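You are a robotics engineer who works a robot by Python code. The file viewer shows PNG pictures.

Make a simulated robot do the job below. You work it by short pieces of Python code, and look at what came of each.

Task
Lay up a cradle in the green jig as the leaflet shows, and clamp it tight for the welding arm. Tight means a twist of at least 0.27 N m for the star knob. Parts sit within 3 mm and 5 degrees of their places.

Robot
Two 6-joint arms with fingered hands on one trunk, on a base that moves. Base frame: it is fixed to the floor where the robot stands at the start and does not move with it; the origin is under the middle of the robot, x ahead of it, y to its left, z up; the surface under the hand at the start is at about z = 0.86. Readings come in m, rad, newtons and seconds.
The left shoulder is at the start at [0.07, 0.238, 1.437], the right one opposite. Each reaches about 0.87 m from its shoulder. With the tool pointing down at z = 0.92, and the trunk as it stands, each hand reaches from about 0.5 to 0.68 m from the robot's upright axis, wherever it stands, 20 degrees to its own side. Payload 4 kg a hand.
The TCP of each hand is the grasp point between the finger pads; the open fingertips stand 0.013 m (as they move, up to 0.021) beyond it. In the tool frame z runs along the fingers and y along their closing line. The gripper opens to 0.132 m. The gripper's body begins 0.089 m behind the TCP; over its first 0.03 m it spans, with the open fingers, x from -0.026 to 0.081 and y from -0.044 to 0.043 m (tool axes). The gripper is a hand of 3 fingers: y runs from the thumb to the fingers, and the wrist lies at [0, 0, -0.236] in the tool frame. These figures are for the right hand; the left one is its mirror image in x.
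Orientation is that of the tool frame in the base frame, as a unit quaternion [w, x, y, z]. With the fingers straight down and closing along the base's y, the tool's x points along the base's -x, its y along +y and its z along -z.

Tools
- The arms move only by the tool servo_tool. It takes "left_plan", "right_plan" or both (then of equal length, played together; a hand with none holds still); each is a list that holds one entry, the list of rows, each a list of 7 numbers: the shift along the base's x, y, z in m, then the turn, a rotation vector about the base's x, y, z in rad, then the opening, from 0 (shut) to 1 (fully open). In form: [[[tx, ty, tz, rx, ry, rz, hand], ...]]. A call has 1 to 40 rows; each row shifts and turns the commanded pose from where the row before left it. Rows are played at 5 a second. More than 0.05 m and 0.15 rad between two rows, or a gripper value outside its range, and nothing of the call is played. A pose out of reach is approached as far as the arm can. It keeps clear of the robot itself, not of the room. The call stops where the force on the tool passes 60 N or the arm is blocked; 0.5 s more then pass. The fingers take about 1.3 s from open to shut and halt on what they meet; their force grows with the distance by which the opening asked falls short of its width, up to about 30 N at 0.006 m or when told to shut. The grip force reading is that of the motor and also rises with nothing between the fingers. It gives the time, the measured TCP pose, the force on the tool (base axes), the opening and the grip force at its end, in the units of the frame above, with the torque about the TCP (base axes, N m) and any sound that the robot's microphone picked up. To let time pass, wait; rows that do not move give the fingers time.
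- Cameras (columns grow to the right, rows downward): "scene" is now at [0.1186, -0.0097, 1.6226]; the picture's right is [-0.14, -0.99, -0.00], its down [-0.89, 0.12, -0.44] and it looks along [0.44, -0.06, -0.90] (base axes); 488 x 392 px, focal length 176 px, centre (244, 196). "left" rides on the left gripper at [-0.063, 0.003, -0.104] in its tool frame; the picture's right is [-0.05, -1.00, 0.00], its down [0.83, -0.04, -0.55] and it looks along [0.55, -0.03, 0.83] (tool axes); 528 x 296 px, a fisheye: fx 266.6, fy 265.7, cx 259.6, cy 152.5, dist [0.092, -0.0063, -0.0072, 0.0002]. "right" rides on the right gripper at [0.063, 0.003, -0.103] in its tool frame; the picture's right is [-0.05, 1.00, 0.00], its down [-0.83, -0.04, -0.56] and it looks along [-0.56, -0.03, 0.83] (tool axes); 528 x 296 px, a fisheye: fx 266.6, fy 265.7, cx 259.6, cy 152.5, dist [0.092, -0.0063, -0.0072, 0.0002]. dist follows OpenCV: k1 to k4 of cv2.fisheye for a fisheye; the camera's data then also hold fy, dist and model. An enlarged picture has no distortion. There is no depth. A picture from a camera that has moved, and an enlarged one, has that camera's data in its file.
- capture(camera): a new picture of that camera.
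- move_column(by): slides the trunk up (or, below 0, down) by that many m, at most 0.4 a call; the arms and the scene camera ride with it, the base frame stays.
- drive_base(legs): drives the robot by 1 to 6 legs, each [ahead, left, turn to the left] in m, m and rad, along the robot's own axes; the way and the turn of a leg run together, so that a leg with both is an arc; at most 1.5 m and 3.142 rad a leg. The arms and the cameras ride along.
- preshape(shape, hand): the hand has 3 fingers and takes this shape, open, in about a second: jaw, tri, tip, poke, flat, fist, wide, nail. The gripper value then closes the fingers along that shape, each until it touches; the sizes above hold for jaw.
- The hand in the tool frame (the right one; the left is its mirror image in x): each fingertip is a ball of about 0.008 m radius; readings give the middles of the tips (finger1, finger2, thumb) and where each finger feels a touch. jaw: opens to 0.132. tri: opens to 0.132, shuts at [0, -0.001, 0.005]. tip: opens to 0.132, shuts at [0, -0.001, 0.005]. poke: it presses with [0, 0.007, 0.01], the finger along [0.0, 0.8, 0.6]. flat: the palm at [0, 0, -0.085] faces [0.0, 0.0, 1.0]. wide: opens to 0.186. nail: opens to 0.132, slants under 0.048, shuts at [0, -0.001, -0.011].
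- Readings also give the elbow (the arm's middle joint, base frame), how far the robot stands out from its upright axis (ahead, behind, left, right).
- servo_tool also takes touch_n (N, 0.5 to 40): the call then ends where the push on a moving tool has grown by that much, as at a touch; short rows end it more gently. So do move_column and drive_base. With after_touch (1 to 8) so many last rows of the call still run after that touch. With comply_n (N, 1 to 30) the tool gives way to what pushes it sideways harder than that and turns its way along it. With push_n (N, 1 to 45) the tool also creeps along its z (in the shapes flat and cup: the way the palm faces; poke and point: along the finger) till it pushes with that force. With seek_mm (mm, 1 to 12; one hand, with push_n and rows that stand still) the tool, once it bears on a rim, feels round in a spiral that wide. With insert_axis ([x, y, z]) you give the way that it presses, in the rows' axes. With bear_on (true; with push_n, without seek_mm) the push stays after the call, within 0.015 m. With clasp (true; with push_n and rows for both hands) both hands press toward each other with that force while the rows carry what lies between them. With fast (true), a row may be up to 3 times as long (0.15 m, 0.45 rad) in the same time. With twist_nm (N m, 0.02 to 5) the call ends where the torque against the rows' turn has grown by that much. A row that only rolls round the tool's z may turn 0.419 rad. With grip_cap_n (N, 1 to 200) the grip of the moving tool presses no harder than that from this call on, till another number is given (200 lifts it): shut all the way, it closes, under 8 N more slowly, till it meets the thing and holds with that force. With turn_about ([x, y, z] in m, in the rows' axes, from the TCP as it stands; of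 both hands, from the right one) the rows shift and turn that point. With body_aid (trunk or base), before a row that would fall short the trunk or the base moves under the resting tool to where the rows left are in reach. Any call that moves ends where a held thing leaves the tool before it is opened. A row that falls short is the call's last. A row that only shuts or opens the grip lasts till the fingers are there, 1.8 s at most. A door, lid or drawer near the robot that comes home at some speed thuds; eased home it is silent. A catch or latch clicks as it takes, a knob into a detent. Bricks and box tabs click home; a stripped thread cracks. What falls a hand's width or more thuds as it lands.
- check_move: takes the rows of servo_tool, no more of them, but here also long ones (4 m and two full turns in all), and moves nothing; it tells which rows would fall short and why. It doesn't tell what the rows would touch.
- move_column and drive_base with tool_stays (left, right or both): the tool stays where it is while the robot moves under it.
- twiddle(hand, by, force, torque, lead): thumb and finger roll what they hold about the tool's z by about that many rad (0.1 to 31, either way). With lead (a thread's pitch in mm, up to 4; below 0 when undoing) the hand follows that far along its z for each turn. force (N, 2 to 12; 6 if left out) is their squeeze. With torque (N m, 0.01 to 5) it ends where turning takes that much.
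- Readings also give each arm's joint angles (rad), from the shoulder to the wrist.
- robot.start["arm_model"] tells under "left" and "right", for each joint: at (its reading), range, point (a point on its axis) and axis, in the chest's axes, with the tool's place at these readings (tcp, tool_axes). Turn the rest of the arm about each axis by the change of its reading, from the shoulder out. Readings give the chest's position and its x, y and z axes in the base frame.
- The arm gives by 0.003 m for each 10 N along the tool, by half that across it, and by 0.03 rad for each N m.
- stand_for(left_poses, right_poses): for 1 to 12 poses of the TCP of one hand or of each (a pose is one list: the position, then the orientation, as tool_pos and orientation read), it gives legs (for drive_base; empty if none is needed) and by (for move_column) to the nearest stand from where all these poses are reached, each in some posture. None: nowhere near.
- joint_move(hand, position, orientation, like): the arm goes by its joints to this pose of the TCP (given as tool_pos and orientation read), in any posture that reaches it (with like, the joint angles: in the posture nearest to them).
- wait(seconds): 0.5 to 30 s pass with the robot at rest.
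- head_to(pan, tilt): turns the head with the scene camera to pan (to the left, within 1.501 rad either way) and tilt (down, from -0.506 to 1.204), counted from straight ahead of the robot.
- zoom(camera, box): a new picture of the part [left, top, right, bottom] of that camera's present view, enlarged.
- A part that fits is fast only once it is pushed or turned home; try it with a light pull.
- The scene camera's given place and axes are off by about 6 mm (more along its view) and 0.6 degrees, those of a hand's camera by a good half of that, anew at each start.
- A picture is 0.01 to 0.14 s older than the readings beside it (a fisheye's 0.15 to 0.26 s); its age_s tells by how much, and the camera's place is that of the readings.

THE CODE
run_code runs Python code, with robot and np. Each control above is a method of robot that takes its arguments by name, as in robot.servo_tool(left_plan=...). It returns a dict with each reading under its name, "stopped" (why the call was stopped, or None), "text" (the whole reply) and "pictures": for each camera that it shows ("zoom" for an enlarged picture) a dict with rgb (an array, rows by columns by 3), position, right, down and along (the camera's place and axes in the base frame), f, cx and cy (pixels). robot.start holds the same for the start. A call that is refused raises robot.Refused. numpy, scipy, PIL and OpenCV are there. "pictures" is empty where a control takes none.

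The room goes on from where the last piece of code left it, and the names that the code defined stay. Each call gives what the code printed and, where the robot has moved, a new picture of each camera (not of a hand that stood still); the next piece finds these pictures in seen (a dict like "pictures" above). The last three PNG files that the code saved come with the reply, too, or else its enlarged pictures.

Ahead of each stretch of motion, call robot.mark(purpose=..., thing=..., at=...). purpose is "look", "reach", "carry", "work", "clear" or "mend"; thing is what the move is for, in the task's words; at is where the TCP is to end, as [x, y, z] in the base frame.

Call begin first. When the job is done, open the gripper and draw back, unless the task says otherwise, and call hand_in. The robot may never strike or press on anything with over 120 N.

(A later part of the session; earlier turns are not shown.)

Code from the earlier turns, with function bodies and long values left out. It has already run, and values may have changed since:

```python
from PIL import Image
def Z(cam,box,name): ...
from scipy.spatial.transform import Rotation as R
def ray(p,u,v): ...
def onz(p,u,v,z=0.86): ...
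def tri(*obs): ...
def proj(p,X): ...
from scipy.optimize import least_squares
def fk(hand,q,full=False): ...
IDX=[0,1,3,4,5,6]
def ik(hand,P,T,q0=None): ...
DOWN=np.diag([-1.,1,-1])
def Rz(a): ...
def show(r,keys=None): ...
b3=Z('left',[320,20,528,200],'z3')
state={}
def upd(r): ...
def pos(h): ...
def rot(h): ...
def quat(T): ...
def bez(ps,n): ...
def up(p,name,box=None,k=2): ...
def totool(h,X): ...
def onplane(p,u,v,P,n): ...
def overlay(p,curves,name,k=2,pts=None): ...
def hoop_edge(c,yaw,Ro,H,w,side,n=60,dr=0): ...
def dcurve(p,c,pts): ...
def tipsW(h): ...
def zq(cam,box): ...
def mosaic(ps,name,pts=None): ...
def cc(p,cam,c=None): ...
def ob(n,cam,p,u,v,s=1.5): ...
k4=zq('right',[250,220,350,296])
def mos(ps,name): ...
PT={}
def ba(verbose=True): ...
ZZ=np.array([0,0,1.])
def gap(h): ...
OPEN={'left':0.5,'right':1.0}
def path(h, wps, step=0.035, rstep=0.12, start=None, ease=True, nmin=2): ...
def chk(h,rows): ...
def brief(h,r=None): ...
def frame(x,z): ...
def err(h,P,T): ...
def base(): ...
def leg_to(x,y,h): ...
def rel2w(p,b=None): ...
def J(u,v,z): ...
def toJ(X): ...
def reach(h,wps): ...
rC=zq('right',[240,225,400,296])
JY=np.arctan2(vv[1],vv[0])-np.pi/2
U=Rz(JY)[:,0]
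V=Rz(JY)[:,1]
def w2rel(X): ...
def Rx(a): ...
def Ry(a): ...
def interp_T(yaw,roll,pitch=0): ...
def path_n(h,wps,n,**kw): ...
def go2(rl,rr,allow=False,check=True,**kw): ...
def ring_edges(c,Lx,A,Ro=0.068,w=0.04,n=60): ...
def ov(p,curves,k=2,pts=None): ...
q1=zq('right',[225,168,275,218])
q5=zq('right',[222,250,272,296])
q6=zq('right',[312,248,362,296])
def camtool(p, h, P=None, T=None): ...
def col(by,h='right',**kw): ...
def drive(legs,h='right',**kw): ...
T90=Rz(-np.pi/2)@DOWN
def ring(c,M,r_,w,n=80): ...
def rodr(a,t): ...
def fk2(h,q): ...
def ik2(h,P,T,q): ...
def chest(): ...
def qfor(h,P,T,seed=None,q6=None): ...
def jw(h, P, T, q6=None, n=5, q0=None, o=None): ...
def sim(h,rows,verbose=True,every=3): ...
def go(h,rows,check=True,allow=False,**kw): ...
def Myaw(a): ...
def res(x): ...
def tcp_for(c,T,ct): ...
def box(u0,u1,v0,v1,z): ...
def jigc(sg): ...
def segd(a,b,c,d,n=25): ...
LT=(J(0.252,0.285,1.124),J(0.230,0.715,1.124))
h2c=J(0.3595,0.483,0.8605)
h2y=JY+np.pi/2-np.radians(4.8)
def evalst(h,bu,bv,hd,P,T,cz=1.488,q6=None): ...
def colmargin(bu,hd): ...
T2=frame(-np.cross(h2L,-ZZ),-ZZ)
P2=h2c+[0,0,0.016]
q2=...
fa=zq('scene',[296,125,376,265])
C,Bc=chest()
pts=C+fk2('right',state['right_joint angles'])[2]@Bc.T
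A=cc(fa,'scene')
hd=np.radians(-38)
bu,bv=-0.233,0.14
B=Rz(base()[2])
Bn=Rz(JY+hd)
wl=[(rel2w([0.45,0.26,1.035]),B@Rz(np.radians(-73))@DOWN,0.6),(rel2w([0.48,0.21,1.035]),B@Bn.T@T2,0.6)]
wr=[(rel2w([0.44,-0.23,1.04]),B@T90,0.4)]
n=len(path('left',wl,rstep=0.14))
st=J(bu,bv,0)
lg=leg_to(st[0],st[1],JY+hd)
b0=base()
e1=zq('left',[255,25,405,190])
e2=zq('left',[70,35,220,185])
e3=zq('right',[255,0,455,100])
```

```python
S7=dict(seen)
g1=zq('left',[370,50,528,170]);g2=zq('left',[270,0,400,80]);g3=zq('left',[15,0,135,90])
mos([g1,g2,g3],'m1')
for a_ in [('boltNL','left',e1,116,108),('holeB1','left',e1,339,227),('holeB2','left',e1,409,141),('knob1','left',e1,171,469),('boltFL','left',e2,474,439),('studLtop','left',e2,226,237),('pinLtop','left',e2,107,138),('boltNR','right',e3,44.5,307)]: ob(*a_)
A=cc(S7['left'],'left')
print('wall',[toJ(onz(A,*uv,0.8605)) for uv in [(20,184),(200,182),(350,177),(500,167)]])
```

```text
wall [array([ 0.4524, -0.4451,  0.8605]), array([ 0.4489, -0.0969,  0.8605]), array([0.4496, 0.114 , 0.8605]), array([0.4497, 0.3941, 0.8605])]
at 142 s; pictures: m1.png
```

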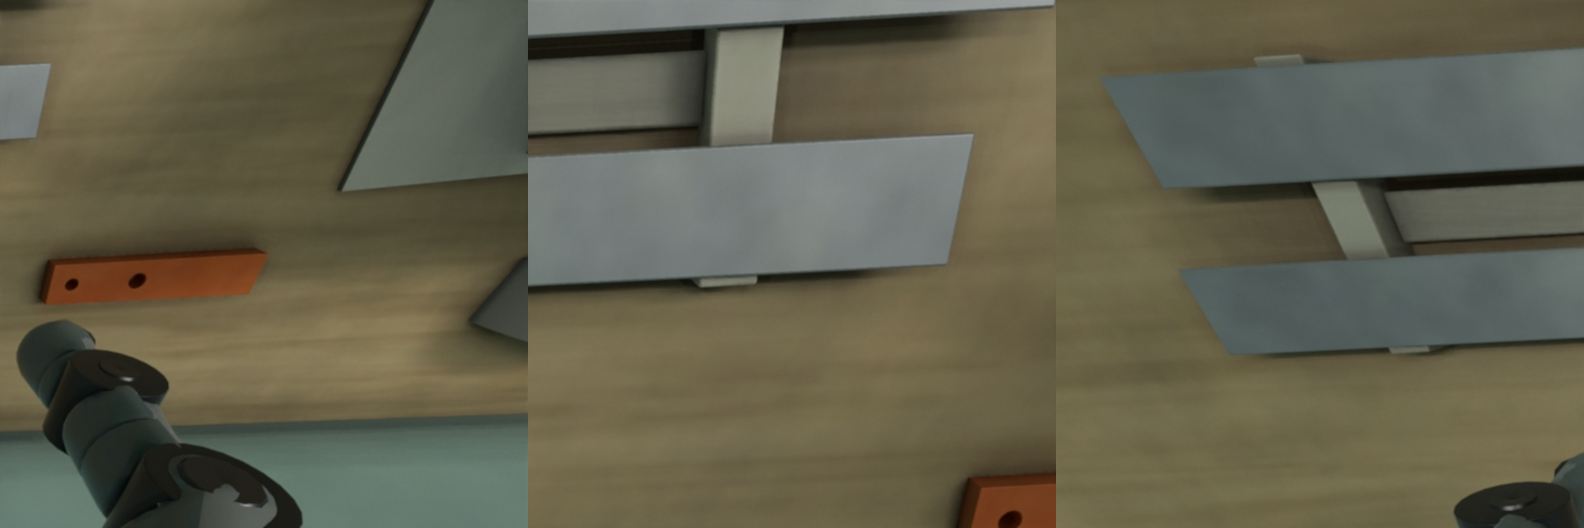

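```python
for a_ in [('holeA1','left',g1,137.5,281),('holeA2','left',g1,72,284),('barF_nl','left',g2,973-528,134)]: ob(*a_)
ba()
A=cc(g2,'left');bF_l=[onz(A,973-528,134,0.879),onz(A,947-528,263,0.879)]
A=cc(g3,'left');bF_r=[onz(A,1180-1056,269,0.879),onz(A,1232-1056,354,0.879)];bN_r=[onz(A,1103-1056,77,0.879),onz(A,1166-1056,187,0.879)]
print([toJ(x) for x in bF_l+bF_r+bN_r])
print('hoop2 foot',toJ(onz(cc(g1,'left'),470,321,0.8605)))
def clear(h,rows,every=2):
    C,Bc=chest();P,T=pos(h),rot(h);q=np.array(state[h+'_joint angles']);sg=1 if h=='right' else -1
    gus=[(J(0.277,0.373,0.86),J(0.232,0.373,1.09)),(J(0.262,0.622,0.86),J(0.218,0.622,1.09)),(J(0.10,0.28,0.86),LT[0]),(J(0.078,0.697,0.86),LT[1]),LT]
    for i,r_ in enumerate(rows):
        P=P+np.array(r_[:3]);T=R.from_rotvec(r_[3:6]).as_matrix()@T
        q,e=ik2(h,Bc.T@(P-C),Bc.T@T,q);pts=C+fk2(h,q)[2]@Bc.T
        if i%every and i!=len(rows)-1: continue
        cam=P+T@[sg*0.063,0,-0.103]
        d=lambda a,b:min(segd(a,b,*g) for g in gus)
        print(i,toJ(P).round(3),q[IDX].round(2),round(e,3),'fore',round(d(pts[4],pts[2]),3),'hand',round(d(pts[4],P-0.09*T[:,2]),3),'cam',round(d(cam,cam+1e-4),3),'upper',round(d(pts[1],pts[2]),3))
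Ph=h2c+[0,0,0.09]
rows=path('left',[(J(0.35,0.15,0.975),T2,0.75),(J(0.358,0.33,0.953),T2,0.82),(Ph,T2,0.84)],step=0.03)
clear('left',rows);print(chk('left',rows))
```

```text
{'left': array([-0.0053,  0.0025, -0.0038, -0.0017, -0.0051,  0.0048]), 'right': array([ 0.0009,  0.0029,  0.0002, -0.0001,  0.0045, -0.0057]), 'scene': array([-0.0005,  0.0039, -0.0069,  0.0048, -0.0049,  0.0014])} cost 28.06884252660742 217
barF_nl [ 0.5306 -0.2503  0.8804]
barN_nl [ 0.4808 -0.2279  0.8798]
boltFL [ 0.4124 -0.1159  0.8774]
boltFR [ 0.3263 -0.559   0.8781]
boltNL [ 0.2436 -0.084   0.8781]
boltNR [ 0.1588 -0.5268  0.8758]
holeA1 [ 0.6504 -0.1936  0.8713]
holeA2 [ 0.6442 -0.2289  0.8713]
holeB1 [0.246  0.0128 0.8719]
holeB2 [0.2103 0.0155 0.872 ]
hoopfr [0.3292 0.2332 0.8617]
knob1 [0.3641 0.0084 0.8845]
pinLtop [ 0.3029 -0.2307  0.9548]
pinRtop [ 0.2684 -0.4106  0.9544]
studLsh [ 0.31   -0.1957  0.9404]
studLtop [ 0.3088 -0.1956  0.9686]
studRtop [ 0.2623 -0.4461  0.9668]
big studRtop right (194, 374) [-0.5501  3.4563]
big boltNR right (99, 249) [3.6567 0.6605]
big boltNR right (44.5, 307) [-0.2221  2.1557]
[array([0.2275, 0.1164, 0.879 ]), array([0.2568, 0.1167, 0.879 ]), array([ 0.2275, -0.2699,  0.879 ]), array([ 0.2572, -0.2695,  0.879 ]), array([ 0.1734, -0.2578,  0.879 ]), array([ 0.2028, -0.2578,  0.879 ])]
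hoop2 foot [0.3751 0.4133 0.8605]
0 [0.286 0.013 1.028] [ 0.24 -0.05  1.68 -0.05 -1.93 -0.99] 0.0 fore 0.211 hand 0.275 cam 0.268 upper 0.223
2 [0.315 0.059 1.005] [ 0.21  0.12  1.64  0.12 -1.86 -0.98] 0.0 fore 0.159 hand 0.235 cam 0.221 upper 0.188
4 [0.338 0.107 0.986] [ 0.16  0.28  1.61  0.28 -1.78 -0.97] 0.0 fore 0.118 hand 0.197 cam 0.176 upper 0.173
6 [0.351 0.158 0.973] [ 0.09  0.42  1.61  0.42 -1.69 -0.97] 0.0 fore 0.09 hand 0.161 cam 0.134 upper 0.167
8 [0.356 0.212 0.964] [-0.01  0.58  1.61  0.58 -1.59 -0.96] 0.0 fore 0.084 hand 0.127 cam 0.093 upper 0.171
10 [0.357 0.269 0.957] [-0.14  0.75  1.61  0.75 -1.46 -0.95] 0.0 fore 0.092 hand 0.107 cam 0.07 upper 0.186
12 [0.358 0.327 0.953] [-0.29  0.93  1.59  0.92 -1.29 -0.97] 0.0 fore 0.103 hand 0.108 cam 0.069 upper 0.213
14 [0.359 0.384 0.952] [-0.45  1.09  1.54  1.11 -1.11 -1.02] 0.0 fore 0.115 hand 0.112 cam 0.059 upper 0.247
16 [0.36  0.44  0.951] [-0.63  1.24  1.46  1.32 -0.91 -1.12] 0.0 fore 0.124 hand 0.115 cam 0.088 upper 0.282
18 [0.36  0.483 0.95 ] [-0.75  1.33  1.38  1.51 -0.79 -1.25] 0.0 fore 0.128 hand 0.117 cam 0.089 upper 0.302
True
at 142 s; pictures: scene
```

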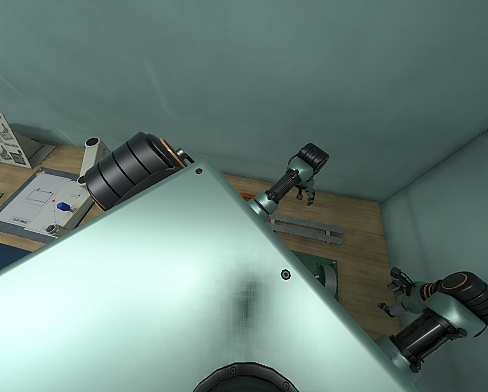

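```python
r=go('left',rows);err('left',Ph,T2)
pl=robot.capture(camera='left')['pictures']['left']
overlay(cc(pl,'left'),[ring(h2c,Rz(h2y),0.068,w_) for w_ in(.02,-.02)],'o1',pts=tipsW('left'))
```

```text
t 146.8 stopped None pos [0.732  0.0848 0.9502] gap 0.155 grip 0.0 F [-0.2, 0.4, -1.0] M [0.02, -0.01, -0.01] q [-0.777, 1.353, 0.0, 1.382, 1.541, -0.77, -1.244]
err [ 0.0028 -0.0004 -0.0003] [-0.0017  0.0023  0.0026]
at 147 s; pictures: scene, left, o1.png
```

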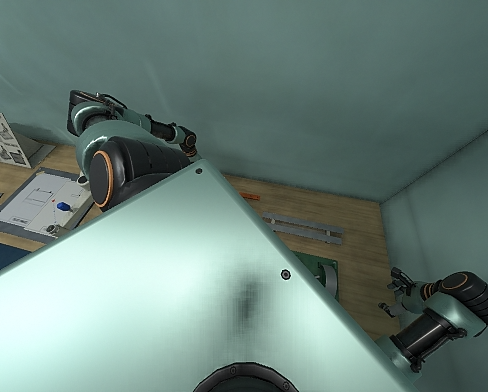

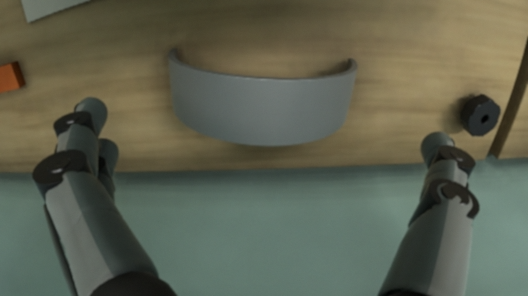

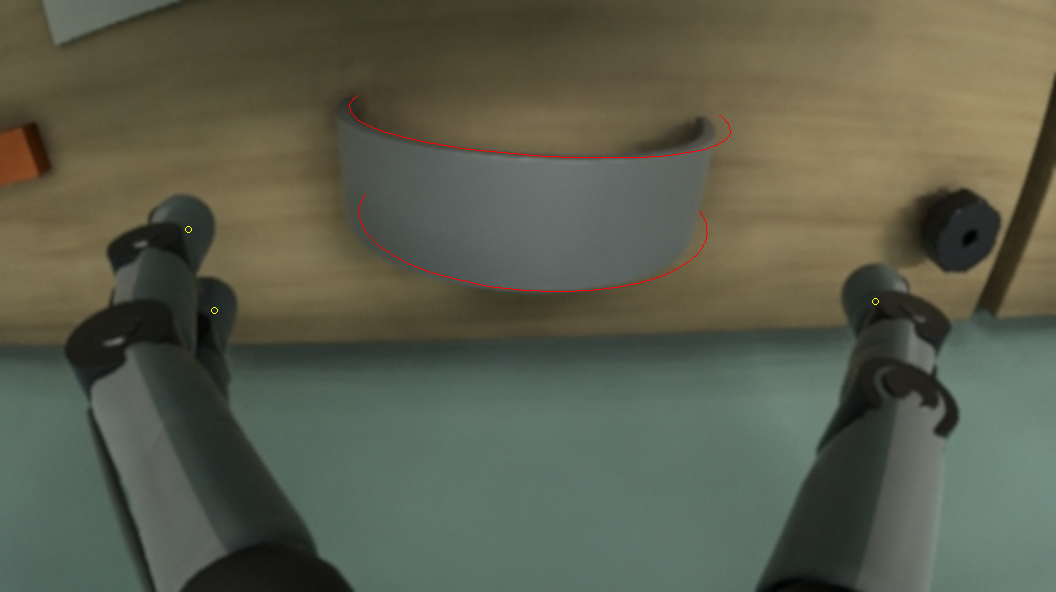

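```python
v1=zq('left',[155,30,370,165]);kn2=zq('left',[440,70,528,170]);mos([v1,kn2],'m1')
```

```text
at 147 s; pictures: m1.png
```

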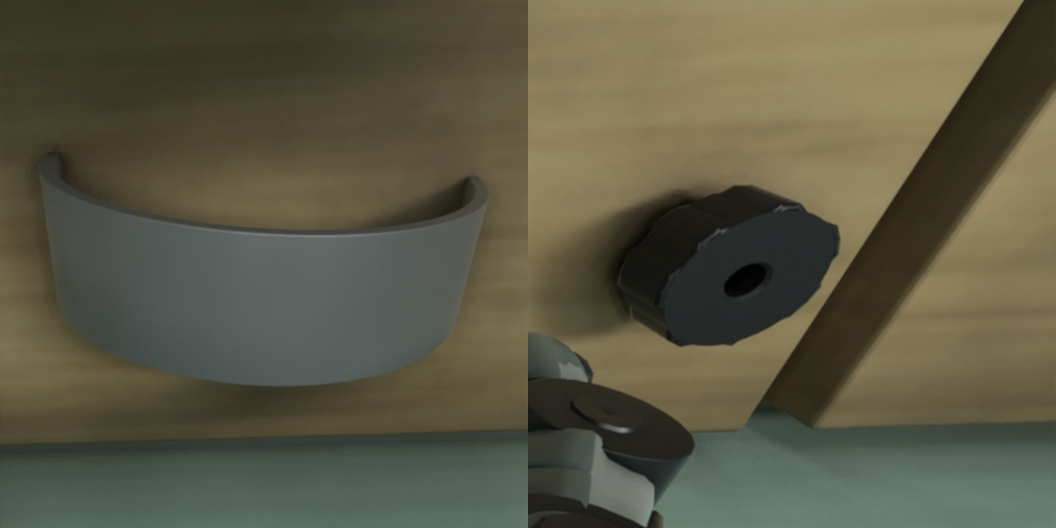

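```python
A=cc(v1,'left')
def res(x):
    c=np.array([x[0],x[1],x[3]]);M=Myaw(x[2]);N=ring(c,M,0.068,0.02);Fa=ring(c,M,0.068,-0.02)
    o=list(dcurve(A,N,[(42,177),(80,202),(150,220),(250,233),(350,235),(440,224),(482,206)]))
    o+=list(dcurve(A,Fa,[(75,329),(150,367),(280,387),(380,375),(440,346)]))
    o+=list(proj(A,ring(c,M,0.066,0.02)[0])[0]-[53,151])+list(proj(A,ring(c,M,0.066,0.02)[-1])[0]-[473,177])
    return np.r_[o,(x[3]-0.8605)/0.001]
s=least_squares(res,[h2c[0],h2c[1],h2y,0.86]);print(s.x,h2c,h2y,np.round(s.fun,1),toJ(np.r_[s.x[:2],0]))
K2=onz(cc(kn2,'left'),748-528,279,0.884);print('knob2',K2,toJ(K2))
h2c=np.r_[s.x[:2],0.8605];h2y=s.x[2];h2L=np.array([np.cos(h2y),np.sin(h2y),0])
T2=frame(-np.cross(h2L,-ZZ),-ZZ);P2=h2c-0.0012*T2[:,0];P2[2]=0.8765
rows=path('left',[(P2,T2,0.82)],step=0.02);clear('left',rows,1)
```

```text
[0.7287 0.0799 1.2904 0.8604] [0.7292 0.0852 0.8605] 1.2974550727450893 [ 0.  -1.7 -0.7 -0.5 -0.5 -0.   0.3  0.9  1.6  0.2  0.4  0.3  1.2  1.1 -1.5 -0.5 -0.1] [0.3599 0.4777 0.    ]
knob2 [0.79   0.2655 0.884 ] [0.3852 0.6715 0.884 ]
0 [0.362 0.482 0.941] [-0.67  1.25  1.35  1.43 -0.86 -1.27] 0.0 fore 0.121 hand 0.12 cam 0.098 upper 0.284
1 [0.361 0.481 0.923] [-0.56  1.14  1.29  1.33 -0.92 -1.31] 0.0 fore 0.103 hand 0.119 cam 0.113 upper 0.261
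2 [0.36  0.48  0.904] [-0.48  1.05  1.23  1.25 -0.96 -1.35] 0.0 fore 0.085 hand 0.118 cam 0.122 upper 0.243
3 [0.359 0.478 0.886] [-0.4   0.98  1.16  1.18 -0.97 -1.4 ] 0.0 fore 0.068 hand 0.117 cam 0.119 upper 0.228
4 [0.359 0.478 0.876] [-0.37  0.95  1.12  1.15 -0.98 -1.43] 0.0 fore 0.061 hand 0.117 cam 0.118 upper 0.222
at 147 s; pictures: none, as the robot has not moved
```

```python
r=go('left',rows);err('left',P2,T2)
pl=robot.capture(camera='left')['pictures']['left'];A=cc(pl,'left')
overlay(A,[ring(h2c,Rz(h2y),0.068,w_) for w_ in(.02,-.02)],'o1',pts=tipsW('left'));print(totool('left',h2c))
```

```text
t 148.2 stopped None pos [0.7248 0.0819 0.8774] gap 0.1551 grip 0.0 F [0.1, 1.0, -0.7] M [0.01, -0.02, 0.0] q [-0.398, 0.962, 0.0, 1.143, 1.169, -0.958, -1.417]
err [-0.0027  0.0017  0.0009] [ 0.0017 -0.0023 -0.0006]
[0.0042 0.0009 0.0169]
at 148 s; pictures: scene, left, o1.png
```

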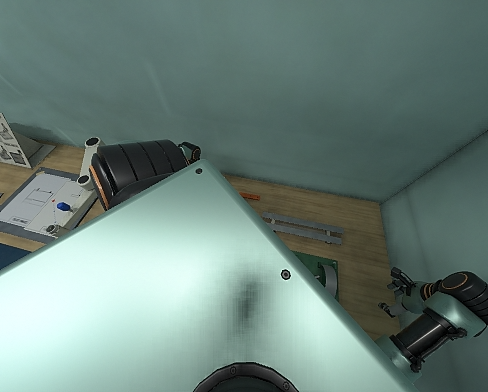

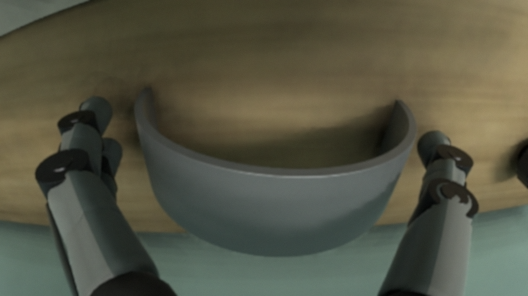

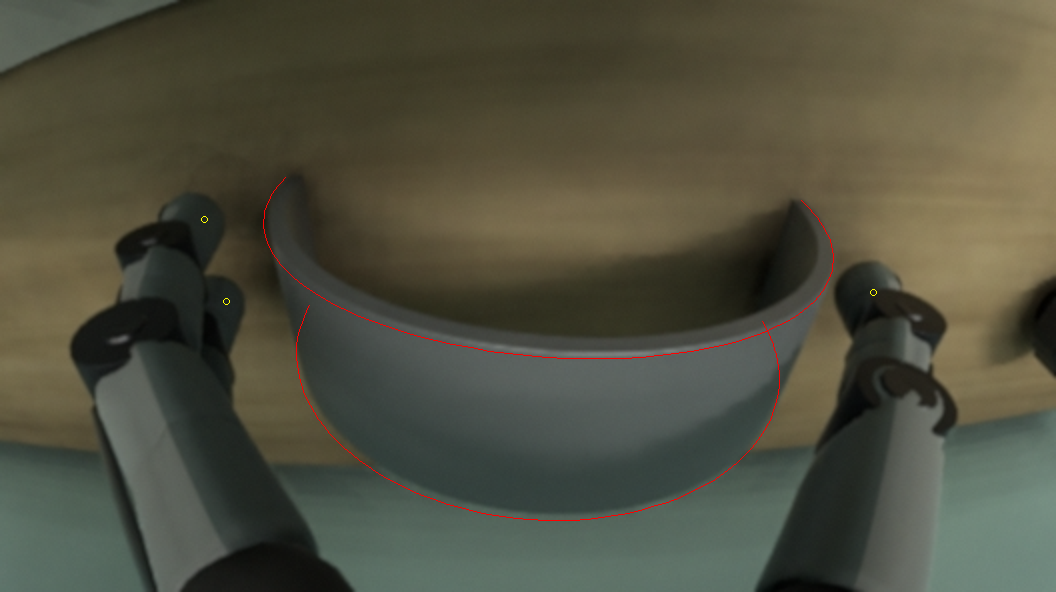

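```python
d=0.0012*T2[:,0]-0.0008*ZZ
r=go('left',[list(d)+[0,0,0,0.8],[0,0,0,0,0,0,0.62]],check=False);print(state['left_fingertips'])
p0=robot.capture(camera='left')['pictures']['left']
robot.mark(purpose="carry",thing="second hoop to the left former",at=list(J(0,0.1836,0.889)))
r=go('left',[[0,0,0.004,0,0,0,0.62],[0,0,0.007,0,0,0,0.62],[0,0,0.007,0,0,0,0.62]],check=False)
p1=robot.capture(camera='left')['pictures']['left']
Image.fromarray(np.clip(np.vstack([p['rgb'] for p in(p0,p1)])*1.4,0,255).astype('uint8')).save('m1.png')
```

```text
t 149.7 stopped None pos [0.7261 0.0818 0.8786] gap 0.1284 grip 30.0 F [-0.8, 0.3, 3.0] M [0.31, -0.05, -0.03] q [-0.393, 0.96, 0.0, 1.143, 1.159, -0.963, -1.41]
   left_touch [[-0.0127, 0.0652, 0.0072], [0.0119, 0.0646, 0.008], [0.0005, -0.0677, 0.0033]]
[[-0.012, 0.0706, 0.006], [0.0122, 0.0702, 0.0056], [0.0, -0.0742, 0.0038]]
t 150.8 stopped None pos [0.7266 0.0807 0.8935] gap 0.1284 grip 30.3 F [-0.5, 0.1, -3.1] M [-0.05, 0.0, 0.0] q [-0.466, 1.025, 0.0, 1.215, 1.218, -0.944, -1.363]
   left_touch [[-0.0123, 0.0661, 0.0064], [0.0119, 0.0661, 0.0055], [0.0001, -0.067, 0.0028]]
at 151 s; pictures: scene, left, m1.png
```

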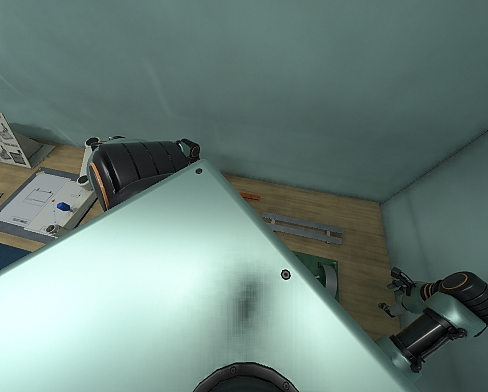

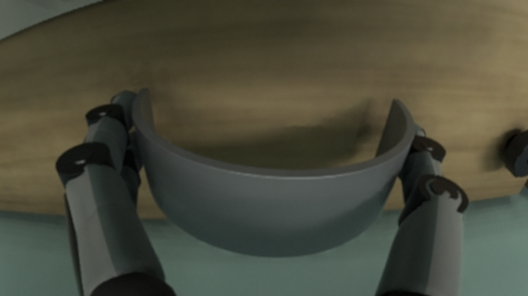

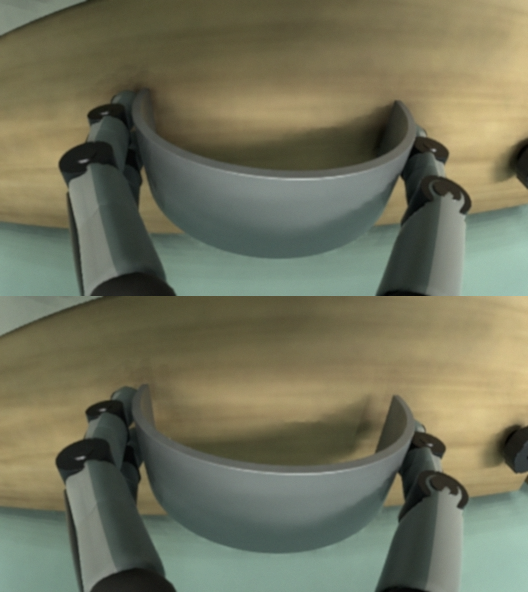

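```python
B=Rz(base()[2])
Hc_t=np.array([0.003,-0.0008,0.0175])
wp=[(J(0.359,0.46,0.935),T2,None),(J(0.358,0.33,0.95),T2,None),(J(0.345,0.15,0.98),T2,None),(rel2w([0.50,0.20,1.03]),B@T90,None)]
rows=path('left',wp,step=0.03,rstep=0.12);clear('left',rows,3)
r=go('left',rows)
st=J(-0.54,0,0);lg=leg_to(st[0],st[1],JY);print(lg)
r=drive([lg],'left');print(toJ(np.r_[base()[:2],0]),np.degrees(base()[2]-JY))
r=upd(robot.head_to(pan=0.0,tilt=1.05))
```

```text
0 [0.358 0.474 0.91 ] [-0.5   1.08  1.27  1.25 -0.95 -1.32] 0.0 fore 0.089 hand 0.115 cam 0.117 upper 0.249
3 [0.36  0.413 0.943] [-0.51  1.13  1.48  1.18 -1.03 -1.09] 0.0 fore 0.113 hand 0.114 cam 0.072 upper 0.256
6 [0.358 0.318 0.952] [-0.26  0.89  1.59  0.89 -1.32 -0.97] 0.0 fore 0.099 hand 0.107 cam 0.073 upper 0.207
9 [0.354 0.229 0.965] [-0.06  0.64  1.64  0.64 -1.57 -0.95] 0.0 fore 0.087 hand 0.116 cam 0.079 upper 0.175
12 [0.345 0.149 0.98 ] [ 0.09  0.4   1.64  0.4  -1.73 -0.96] 0.0 fore 0.096 hand 0.165 cam 0.139 upper 0.169
15 [0.33  0.081 0.997] [ 0.2   0.2   1.62  0.2  -1.82 -0.62] 0.0 fore 0.137 hand 0.218 cam 0.221 upper 0.176
18 [0.309 0.022 1.014] [ 0.27  0.02  1.6   0.02 -1.87 -0.29] 0.0 fore 0.189 hand 0.269 cam 0.299 upper 0.204
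21 [ 0.288 -0.02   1.03 ] [ 0.31 -0.11  1.59 -0.12 -1.9  -0.  ] 0.0 fore 0.231 hand 0.307 cam 0.354 upper 0.237
t 155.7 stopped None pos [ 0.562  -0.3982  1.0297] gap 0.1277 grip 29.9 F [-0.4, 0.2, -3.0] M [-0.02, -0.03, 0.01] q [0.3, -0.12, 0.0, 1.611, -0.12, -1.909, -0.01]
   left_touch [[-0.0121, 0.0655, 0.0052], [0.0121, 0.0655, 0.0055], [-0.0002, -0.0677, 0.0042]]
[-0.2549680927404786, -0.23509750416025174, 0.6724345500459205]
t 158.5 stopped None pos [ 0.2818 -0.1246  1.0306] gap 0.1277 grip 30.6 F [-0.3, -0.5, -2.4] M [0.0, 0.0, 0.02] q [0.302, -0.12, 0.0, 1.611, -0.12, -1.911, -0.01]
   left_touch [[-0.012, 0.0651, 0.0051], [0.0118, 0.0651, 0.0063], [-0.0003, -0.0679, 0.0042]]
base [-0.2493 -0.2196 -0.195 ]
[-0.5441 -0.0007  0.    ] -0.3113767811838708
at 160 s; pictures: scene, right, left
```

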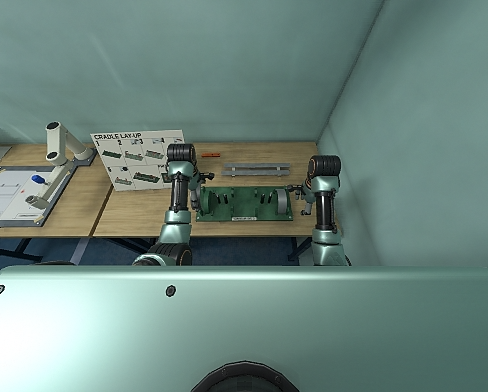

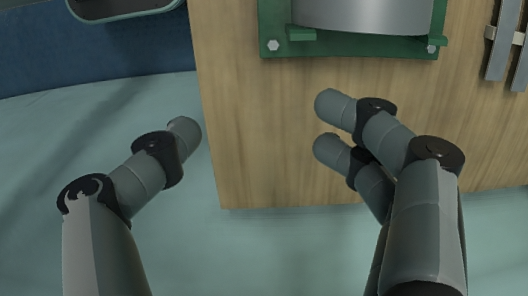

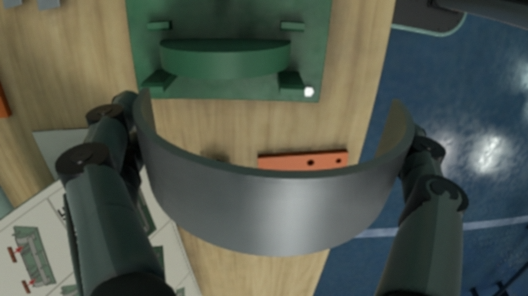

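```python
Tp=frame(V,-ZZ)
P1=tcp_for(J(0,0.1836,0.955),Tp,Hc_t);P2=tcp_for(J(0,0.1836,0.928),Tp,Hc_t)
r=go('left',path('left',[(P1,Tp,None),(P2,Tp,None)],step=0.025));err('left',P2,Tp)
ph=robot.capture(camera='left')['pictures']['left']
cN=pos('left')+rot('left')@Hc_t;MN=np.array([rot('left')[:,1],rot('left')[:,0],-rot('left')[:,2]]).T
overlay(cc(ph,'left'),jigc(1)+[ring(cN,MN,0.068,w_) for w_ in(.02,-.02)],'o1',pts=[PT['boltNL'],PT['boltFL'],PT['studLtop']]);print(toJ(cN))
```

```text
t 162.2 stopped None pos [ 0.3202 -0.1434  0.945 ] gap 0.1276 grip 29.6 F [0.2, -0.9, -2.7] M [-0.01, -0.02, 0.01] q [0.41, -0.108, 0.0, 1.185, -0.098, -1.599, 0.044]
   left_touch [[-0.0127, 0.0647, 0.0055], [0.0117, 0.0652, 0.0059], [-0.0001, -0.0684, 0.004]]
err [ 0.0002  0.0008 -0.0005] [ 0.0005  0.0056 -0.0017]
[-0.      0.1844  0.9275]
at 162 s; pictures: scene, left, o1.png
```

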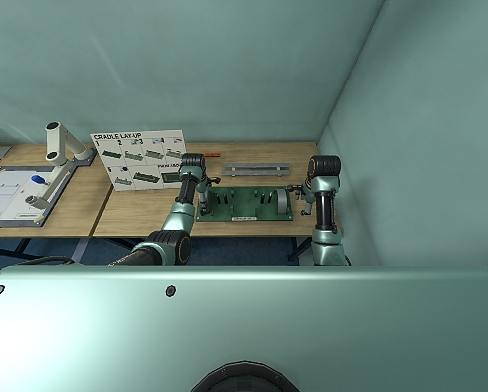

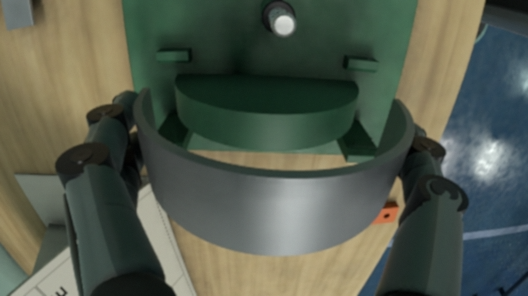

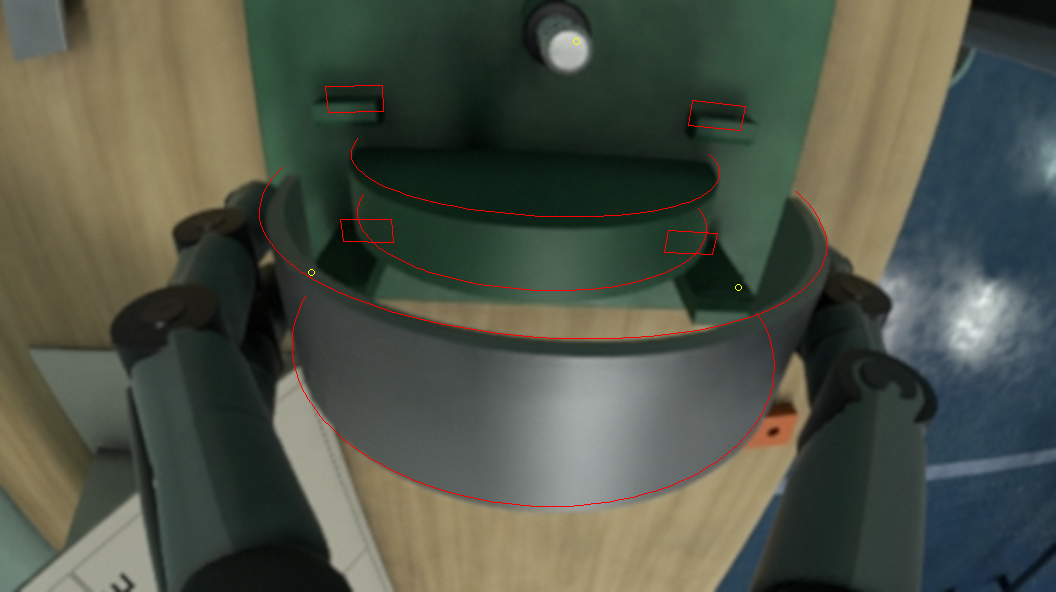

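```python
v1=zq('left',[120,0,280,180]);v2=zq('left',[260,0,420,180]);v3=zq('left',[130,140,410,270]);mos([v1,v2],'m1');mos([v3],'m2')
```

```text
at 162 s; pictures: m1.png, m2.png
```

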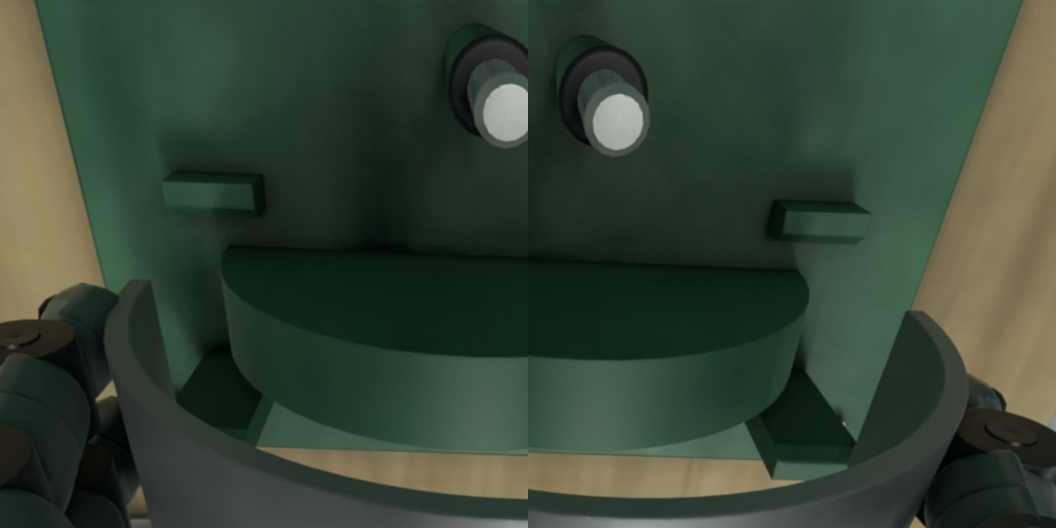

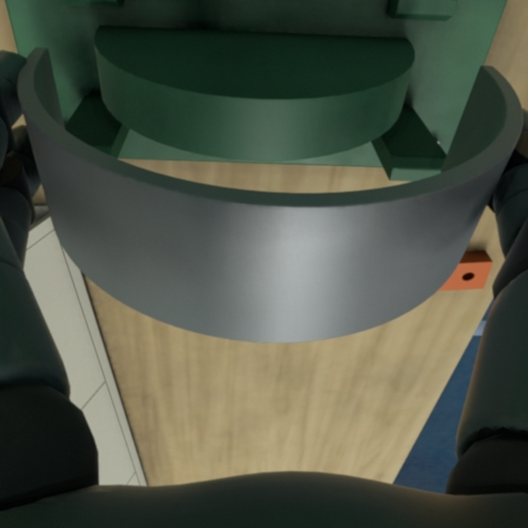

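```python
A1,A2,A3=[cc(p,'left') for p in(v1,v2,v3)];MJ=Rz(JY)
def resF(x):
    c=J(0,0.1836,0.8725)+x[:3];M=R.from_rotvec(x[3:]).as_matrix()@MJ
    N=ring(c,M,0.063,-0.0107);Fa=ring(c,M,0.063,0.0107)
    o=list(proj(A1,N[-1])[0]-[229,246])+list(proj(A2,N[0])[0]-[797-528,270])
    o+=list(dcurve(A1,N,[(224,275),(270,316),(350,343),(470,356)]))+list(dcurve(A2,N,[(120,358),(200,349),(260,326),(280,295)]))
    o+=list(dcurve(A1,Fa,[(245,378),(320,420),(420,443)]))+list(dcurve(A2,Fa,[(100,447),(200,426),(250,392)]))
    st_=c+M@[0,0.1275-0.1836,0.9675-0.8725]
    o+=list((proj(A2,st_)[0]-[618-528,121])/4)
    return np.r_[o,x[:3]/0.003,x[3:]/0.004]
sF=least_squares(resF,np.zeros(6));print('former',MJ.T@sF.x[:3],MJ.T@sF.x[3:],np.round(sF.fun,1))
def resH(x):
    c=J(0,0.1836,0.9275)+x[:3];M=R.from_rotvec(x[3:]).as_matrix()@MJ
    N=ring(c,M,0.068,-0.02);Ni=ring(c,M,0.064,-0.02);Fa=ring(c,M,0.068,0.02)
    o=list(proj(A1,N[-1])[0]-[134,279])+list(proj(A1,Ni[-1])[0]-[150,281])+list(proj(A2,Ni[0])[0]-[907-528,311])+list(proj(A2,N[0])[0]-[923-528,312])
    o+=list(dcurve(A3,Ni,[(70,133),(150,173),(290,192),(400,186),(480,151)]))
    o+=list(dcurve(A3,Fa,[(80,272),(170,322),(280,342),(380,325),(440,287)]))
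    return np.r_[o,x[:3]/0.003,x[3:]/0.004]
sH=least_squares(resH,np.zeros(6));print('hoop',MJ.T@sH.x[:3],MJ.T@sH.x[3:],np.round(sH.fun,1))
```

```text
former [0.0004 0.003  0.0008] [0.0011 0.0008 0.0003] [ 0.4 -0.3 -0.8  0.1 -1.2  0.8  2.   0.1 -0.2  1.6  1.7  0.   1.9 -1.7 -1.8 -0.7 -1.1 -1.2  0.1  2.   0.3  0.9  0.3  0.3  0.1  0.1]
hoop [-0.0014  0.0028 -0.0001] [-0.0184  0.     -0.001 ] [-1.4  0.5  3.5 -0.7 -2.5  0.   0.7 -0.2 -0.4  2.4 -0.1  2.8  0.2  0.8 -3.9 -1.8 -0.8 -0.7 -0.3  1.  -0.  -4.5  0.9 -0.3]
at 162 s; pictures: none, as the robot has not moved
```

```python
rows=[list(0.0013*U-0.004*ZZ)+list(0.01*U)+[0.62]]+[[0,0,-0.005,0,0,0,0.62]]*8+[[0,0,-0.0025,0,0,0,0.62]]*7
r=go('left',rows,allow=True,touch_n=5)
cN=pos('left')+rot('left')@Hc_t;print('hoop centre',toJ(cN))
v1=Z('left',[100,50,450,200],'z1');v3=Z('scene',[185,175,240,228],'z3')
```

```text
t 165.8 stopped stopped in row 15 (left hand): the force on the tool changed by as much as was asked; the commanded pose now lies on the row's line, as far along as the tool got pos [ 0.3218 -0.143   0.8914] gap 0.1273 grip 29.7 F [1.3, -0.8, -1.9] M [0.03, 0.04, 0.06] q [0.459, -0.099, 0.0, 0.939, -0.098, -1.405, 0.065]
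   left_touch [[-0.0119, 0.0653, 0.0061], [0.0116, 0.0646, 0.0061], [0.0008, -0.0676, 0.0039]]
   stopped in row 15 (left hand) the force on the tool changed by as much as was asked; the commanded pose now lies on the row's line, as far along as the tool got
hoop centre [0.0015 0.1853 0.8739]
z1 (528, 528, 3) {'position': array([ 0.3137, -0.2073,  0.9952]), 'right': array([-0.9904,  0.1382,  0.0057]), 'down': array([0.1174, 0.8181, 0.563 ]), 'along': array([ 0.0732,  0.5583, -0.8264]), 'f': 342.3, 'cx': 234.5, 'cy': 307.6, 'age_s': 0.213}
z3 (392, 488, 3) {'position': array([-0.1271, -0.245 ,  1.6756]), 'right': array([-0.1928, -0.9812,  0.    ]), 'down': array([-0.8522,  0.1675, -0.4956]), 'along': array([ 0.4863, -0.0955, -0.8685]), 'f': 1305.1, 'cx': 477.0, 'cy': 155.3, 'age_s': 0.045}
at 166 s; pictures: scene, left, z1.png, z3.png
```

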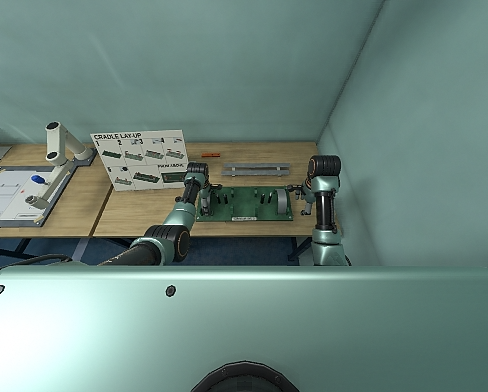

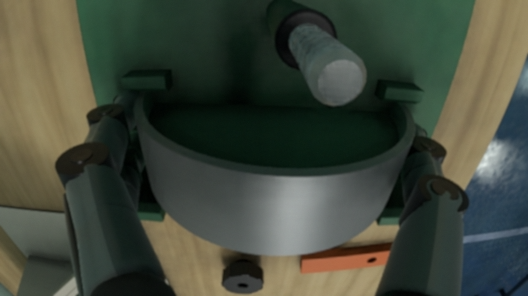

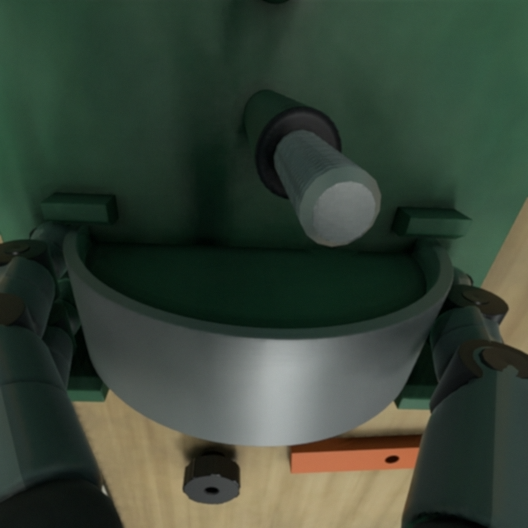

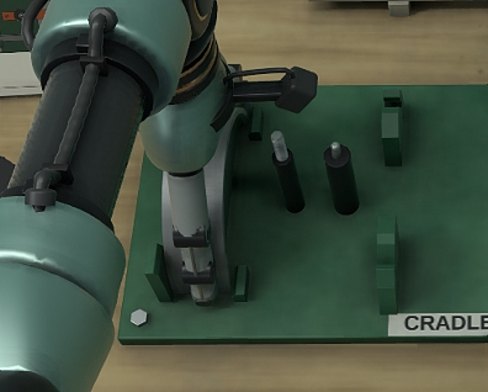

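```python
Pk=J(-0.06,0.24,1.0)
robot.mark(purpose="clear",thing="second hoop",at=list(Pk))
P=pos('left')
rows=[[0,0,0,0,0,0,0.80]]+path('left',[(P+[0,0,0.075],None,0.8),(Pk,None,0.7)],start=(P,rot('left'),0.8),step=0.03)
r=go('left',rows)
v3=Z('scene',[190,160,300,230],'z3')
def prof(p,basepts,pts):
    A=cc(p,'right');b=[toJ(onz(A,*uv,0.8725)) for uv in basepts];v=np.mean([x[1] for x in b]);print('base',np.round(b,4))
    for n,uv in pts.items(): print('  ',n,(toJ(onplane(A,*uv,J(0,v,0),V))-[0,0,0.8725]).round(4))
prof(q1,[(116,354),(203,350),(387,347)],dict(innertop=(381,226),apex=(289,211),sh=(255,223),slot_in=(195,290),slot_out=(174,284),outer=(134,274),lip_o=(166,236),lip_i=(190,241),lip_c=(198,252)))
prof(q2,[(650-528,359),(833-528,354),(922-528,350)],dict(innertop=(667-528,241),apex=(762-528,216),sh=(794-528,227),slot_in=(849-528,291),slot_out=(868-528,284),outer=(910-528,272),lip_o=(882-528,235),lip_i=(855-528,240),lip_c=(847-528,252)))
prof(q5,[(95,374),(205,372),(434,366)],dict(innertop=(429,282),apex=(313,271),sh=(266,280),slot_in=(192,329),slot_out=(168,324),outer=(120,319),lip_o=(156,291),lip_i=(191,293),lip_c=(195,305)))
prof(q6,[(625-528,339),(859-528,335),(972-528,332)],dict(innertop=(661-528,257),apex=(782-528,237),sh=(829-528,246),slot_in=(887-528,291),slot_out=(914-528,286),outer=(968-528,275),lip_o=(937-528,248),lip_i=(904-528,253),lip_c=(895-528,266)))
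```

```text
t 168.9 stopped None pos [ 0.2687 -0.074   1.0021] gap 0.1306 grip 0.1 F [-0.3, -0.6, 0.0] M [-0.01, 0.01, 0.01] q [0.213, 0.012, 0.0, 1.644, 0.005, -1.861, 0.002]
z3 (392, 488, 3) {'position': array([-0.1281, -0.2443,  1.6757]), 'right': array([-0.1929, -0.9812,  0.0003]), 'down': array([-0.852 ,  0.1673, -0.4961]), 'along': array([ 0.4868, -0.0959, -0.8682]), 'f': 782.8, 'cx': 239.6, 'cy': 200.4, 'age_s': 0.049}
base [[-0.0834  0.0544  0.8725]
 [-0.0661  0.0547  0.8725]
 [-0.0296  0.0541  0.8725]]
   innertop [-0.0296  0.0544  0.0406]
   apex [-0.0461  0.0544  0.0461]
   sh [-0.0525  0.0544  0.0428]
   slot_in [-0.0656  0.0544  0.0217]
   slot_out [-0.0693  0.0544  0.0239]
   outer [-0.0765  0.0544  0.0277]
   lip_o [-0.0691  0.0544  0.0396]
   lip_i [-0.0649  0.0544  0.0378]
   lip_c [-0.0638  0.0544  0.0342]
Traceback (most recent call last):
  File "code98", line 12, in <module>
    prof(q2,[(650-528,359),(833-528,354),(922-528,350)],dict(innertop=(667-528,241),apex=(762-528,216),sh=(794-528,227),slot_in=(849-528,291),slot_out=(868-528,284),outer=(910-528,272),lip_o=(882-528,235),lip_i=(855-528,240),lip_c=(847-528,252)))
    ~~~~^^^^^^^^^^^^^^^^^^^^^^^^^^^^^^^^^^^^^^^^^^^^^^^^^^^^^^^^^^^^^^^^^^^^^^^^^^^^^^^^^^^^^^^^^^^^^^^^^^^^^^^^^^^^^^^^^^^^^^^^^^^^^^^^^^^^^^^^^^^^^^^^^^^^^^^^^^^^^^^^^^^^^^^^^^^^^^^^^^^^^^^^^^^^^^^^^^^^^^^^^^^^^^^^^^^^^^^^^^^^^^^^^^^^^^^^^^^^^^
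  File "code98", line 9, in prof
    A=cc(p,'right');b=[toJ(onz(A,*uv,0.8725)) for uv in basepts];v=np.mean([x[1] for x in b]);print('base',np.round(b,4))
  File "code23", line 5, in cc
    M=np.array([p['right'],p['down'],p['along']],float).T
                ~^^^^^^^^^
IndexError: only integers, slices (`:`), ellipsis (`...`), numpy.newaxis (`None`) and integer or boolean arrays are valid indices
at 169 s; pictures: scene, left, z3.png
```

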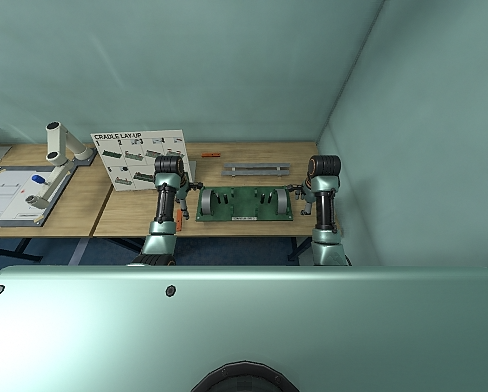

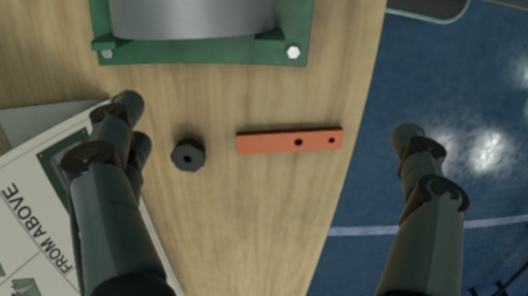

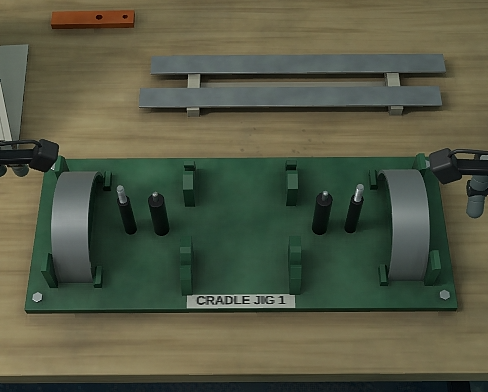

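```python
prof(q5,[(95,374),(205,372),(434,366)],dict(innertop=(429,282),apex=(313,271),sh=(266,280),slot_in=(192,329),slot_out=(168,324),outer=(120,319),lip_o=(156,291),lip_i=(191,293),lip_c=(195,305)))
prof(q6,[(625-528,339),(859-528,335),(972-528,332)],dict(innertop=(661-528,257),apex=(782-528,237),sh=(829-528,246),slot_in=(887-528,291),slot_out=(914-528,286),outer=(968-528,275),lip_o=(937-528,248),lip_i=(904-528,253),lip_c=(895-528,266)))
l3=zq('scene',[136,142,166,166]);l5=zq('scene',[126,166,162,192]);mos([l3,l5],'m1')
sb=zq('scene',[218,155,258,185]);sc=zq('scene',[256,155,296,185]);mos([sb,sc],'m2')
```

```text
base [[-0.0829 -0.0658  0.8725]
 [-0.0655 -0.0658  0.8725]
 [-0.0297 -0.0656  0.8725]]
   innertop [-0.0296 -0.0657  0.0408]
   apex [-0.0456 -0.0657  0.0467]
   sh [-0.0524 -0.0657  0.0433]
   slot_in [-0.0652 -0.0657  0.0217]
   slot_out [-0.0685 -0.0657  0.0244]
   outer [-0.0752 -0.0657  0.0272]
   lip_o [-0.0684 -0.0657  0.0396]
   lip_i [-0.0635 -0.0657  0.0383]
   lip_c [-0.0635 -0.0657  0.0329]
base [[ 0.031  -0.0652  0.8725]
 [ 0.067  -0.0654  0.8725]
 [ 0.0843 -0.0653  0.8725]]
   innertop [ 0.0312 -0.0653  0.0391]
   apex [ 0.0467 -0.0653  0.0465]
   sh [ 0.054  -0.0653  0.0423]
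   slot_in [ 0.0666 -0.0653  0.0215]
   slot_out [ 0.07   -0.0653  0.0235]
   outer [ 0.0767 -0.0653  0.0281]
   lip_o [ 0.0693 -0.0653  0.0404]
   lip_i [ 0.0652 -0.0653  0.0385]
   lip_c [ 0.0652 -0.0653  0.0329]
at 169 s; pictures: m1.png, m2.png
```

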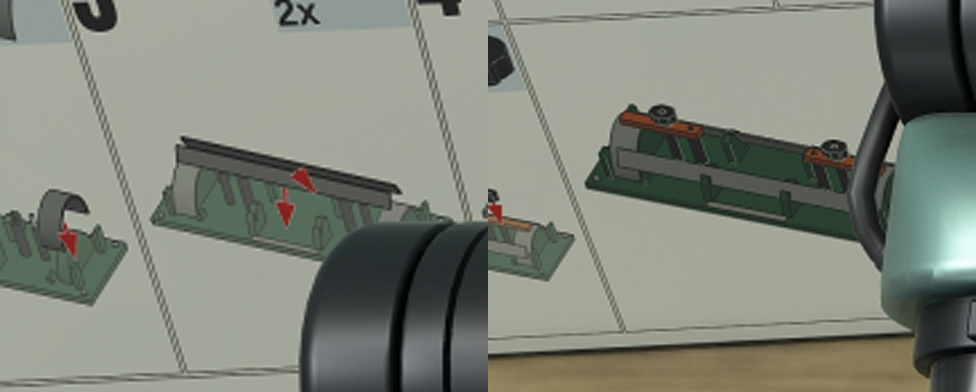

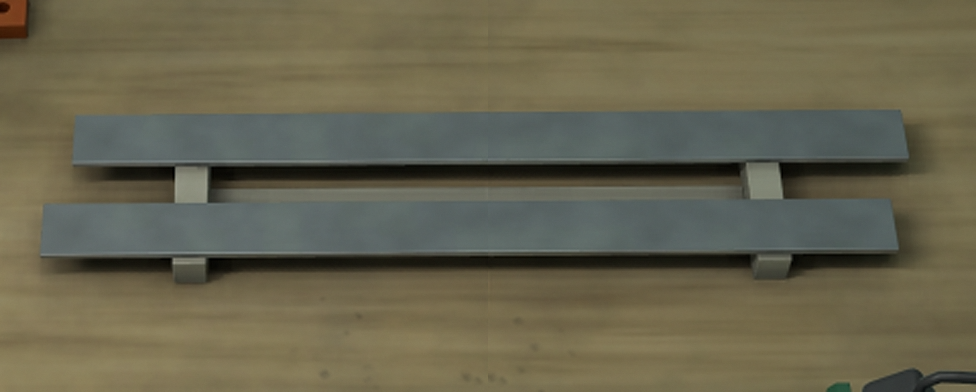

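```python
G2,G3,SB,SC=cc(g2,'left'),cc(g3,'left'),cc(sb,'scene'),cc(sc,'scene');K4=cc(k4,'right');RC=cc(rC,'right')
print('bar top F near-left',toJ(tri((G2,445,134),(SB,74,162),(K4,68,233))[0]))
print('bar top F near-right',toJ(tri((G3,124,269),(SC,908-488,157),(RC,41,286))[0]))
print('bar top N near-right',toJ(tri((G3,47,77),(SC,898-488,248),(RC,57.5,231))[0]))
print('bar top N near-left',toJ(tri((SB,42,253),(K4,133.5,131),(cc(b3,'left'),266,111))[0]))
# rail: far top edge in g2 and in scene
def lineuz(obs):
    A=[];b=[]
    for p,u,v in obs:
        o,d=ray(p,u,v);o=toJ(o);d=Rz(-JY)@d;n=np.array([d[2],-d[0]]);n/=np.linalg.norm(n);A.append(n);b.append(n@o[[0,2]])
    return np.linalg.lstsq(np.array(A),np.array(b),rcond=None)[0]
print('rail far top edge',lineuz([(G2,100,129),(SB,300,190)]),lineuz([(G3,400,238),(SC,200,187)]))
for z_ in(0.863,0.866,0.869): print(z_,'rail',toJ(onz(G2,100,54,z_)),toJ(onz(G2,100,129,z_)))
print('beam L',toJ(onz(G2,191,30,0.8765)),toJ(onz(G2,255,28,0.8765)),toJ(onz(G2,172,287,0.8765)),toJ(onz(SB,173,263,0.8765)))
print('beam R',toJ(onz(G3,199,58,0.8765)),toJ(onz(G3,244,55,0.8765)),toJ(onz(G3,336,353,0.8765)))
print('rail meets beam',toJ(onplane(G2,176,51,J(0,toJ(onz(G2,191,30,0.8765))[1],0),V)),toJ(onplane(G2,171,126,J(0,toJ(onz(G2,191,30,0.8765))[1],0),V)))
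w=zq('right',[470,0,528,90]);mos([w],'m1')
```

```text
bar top F near-left [0.2274 0.1155 0.8809]
bar top F near-right [ 0.2272 -0.2676  0.8817]
bar top N near-right [ 0.1737 -0.2556  0.8818]
bar top N near-left [0.1733 0.1276 0.8809]
rail far top edge [0.2231 0.864 ] [0.2228 0.8651]
0.863 rail [0.207  0.0321 0.863 ] [0.2231 0.0327 0.863 ]
0.866 rail [0.2071 0.0317 0.866 ] [0.223  0.0323 0.866 ]
0.869 rail [0.2071 0.0314 0.869 ] [0.2229 0.032  0.869 ]
beam L [0.2036 0.0519 0.8765] [0.2039 0.067  0.8765] [0.2601 0.052  0.8765] [0.1709 0.0669 0.8765]
beam R [ 0.1706 -0.2082  0.8765] [ 0.1706 -0.1934  0.8765] [ 0.2601 -0.2083  0.8765]
rail meets beam [0.2072 0.0519 0.8597] [0.2234 0.0519 0.8599]
at 169 s; pictures: m1.png
```

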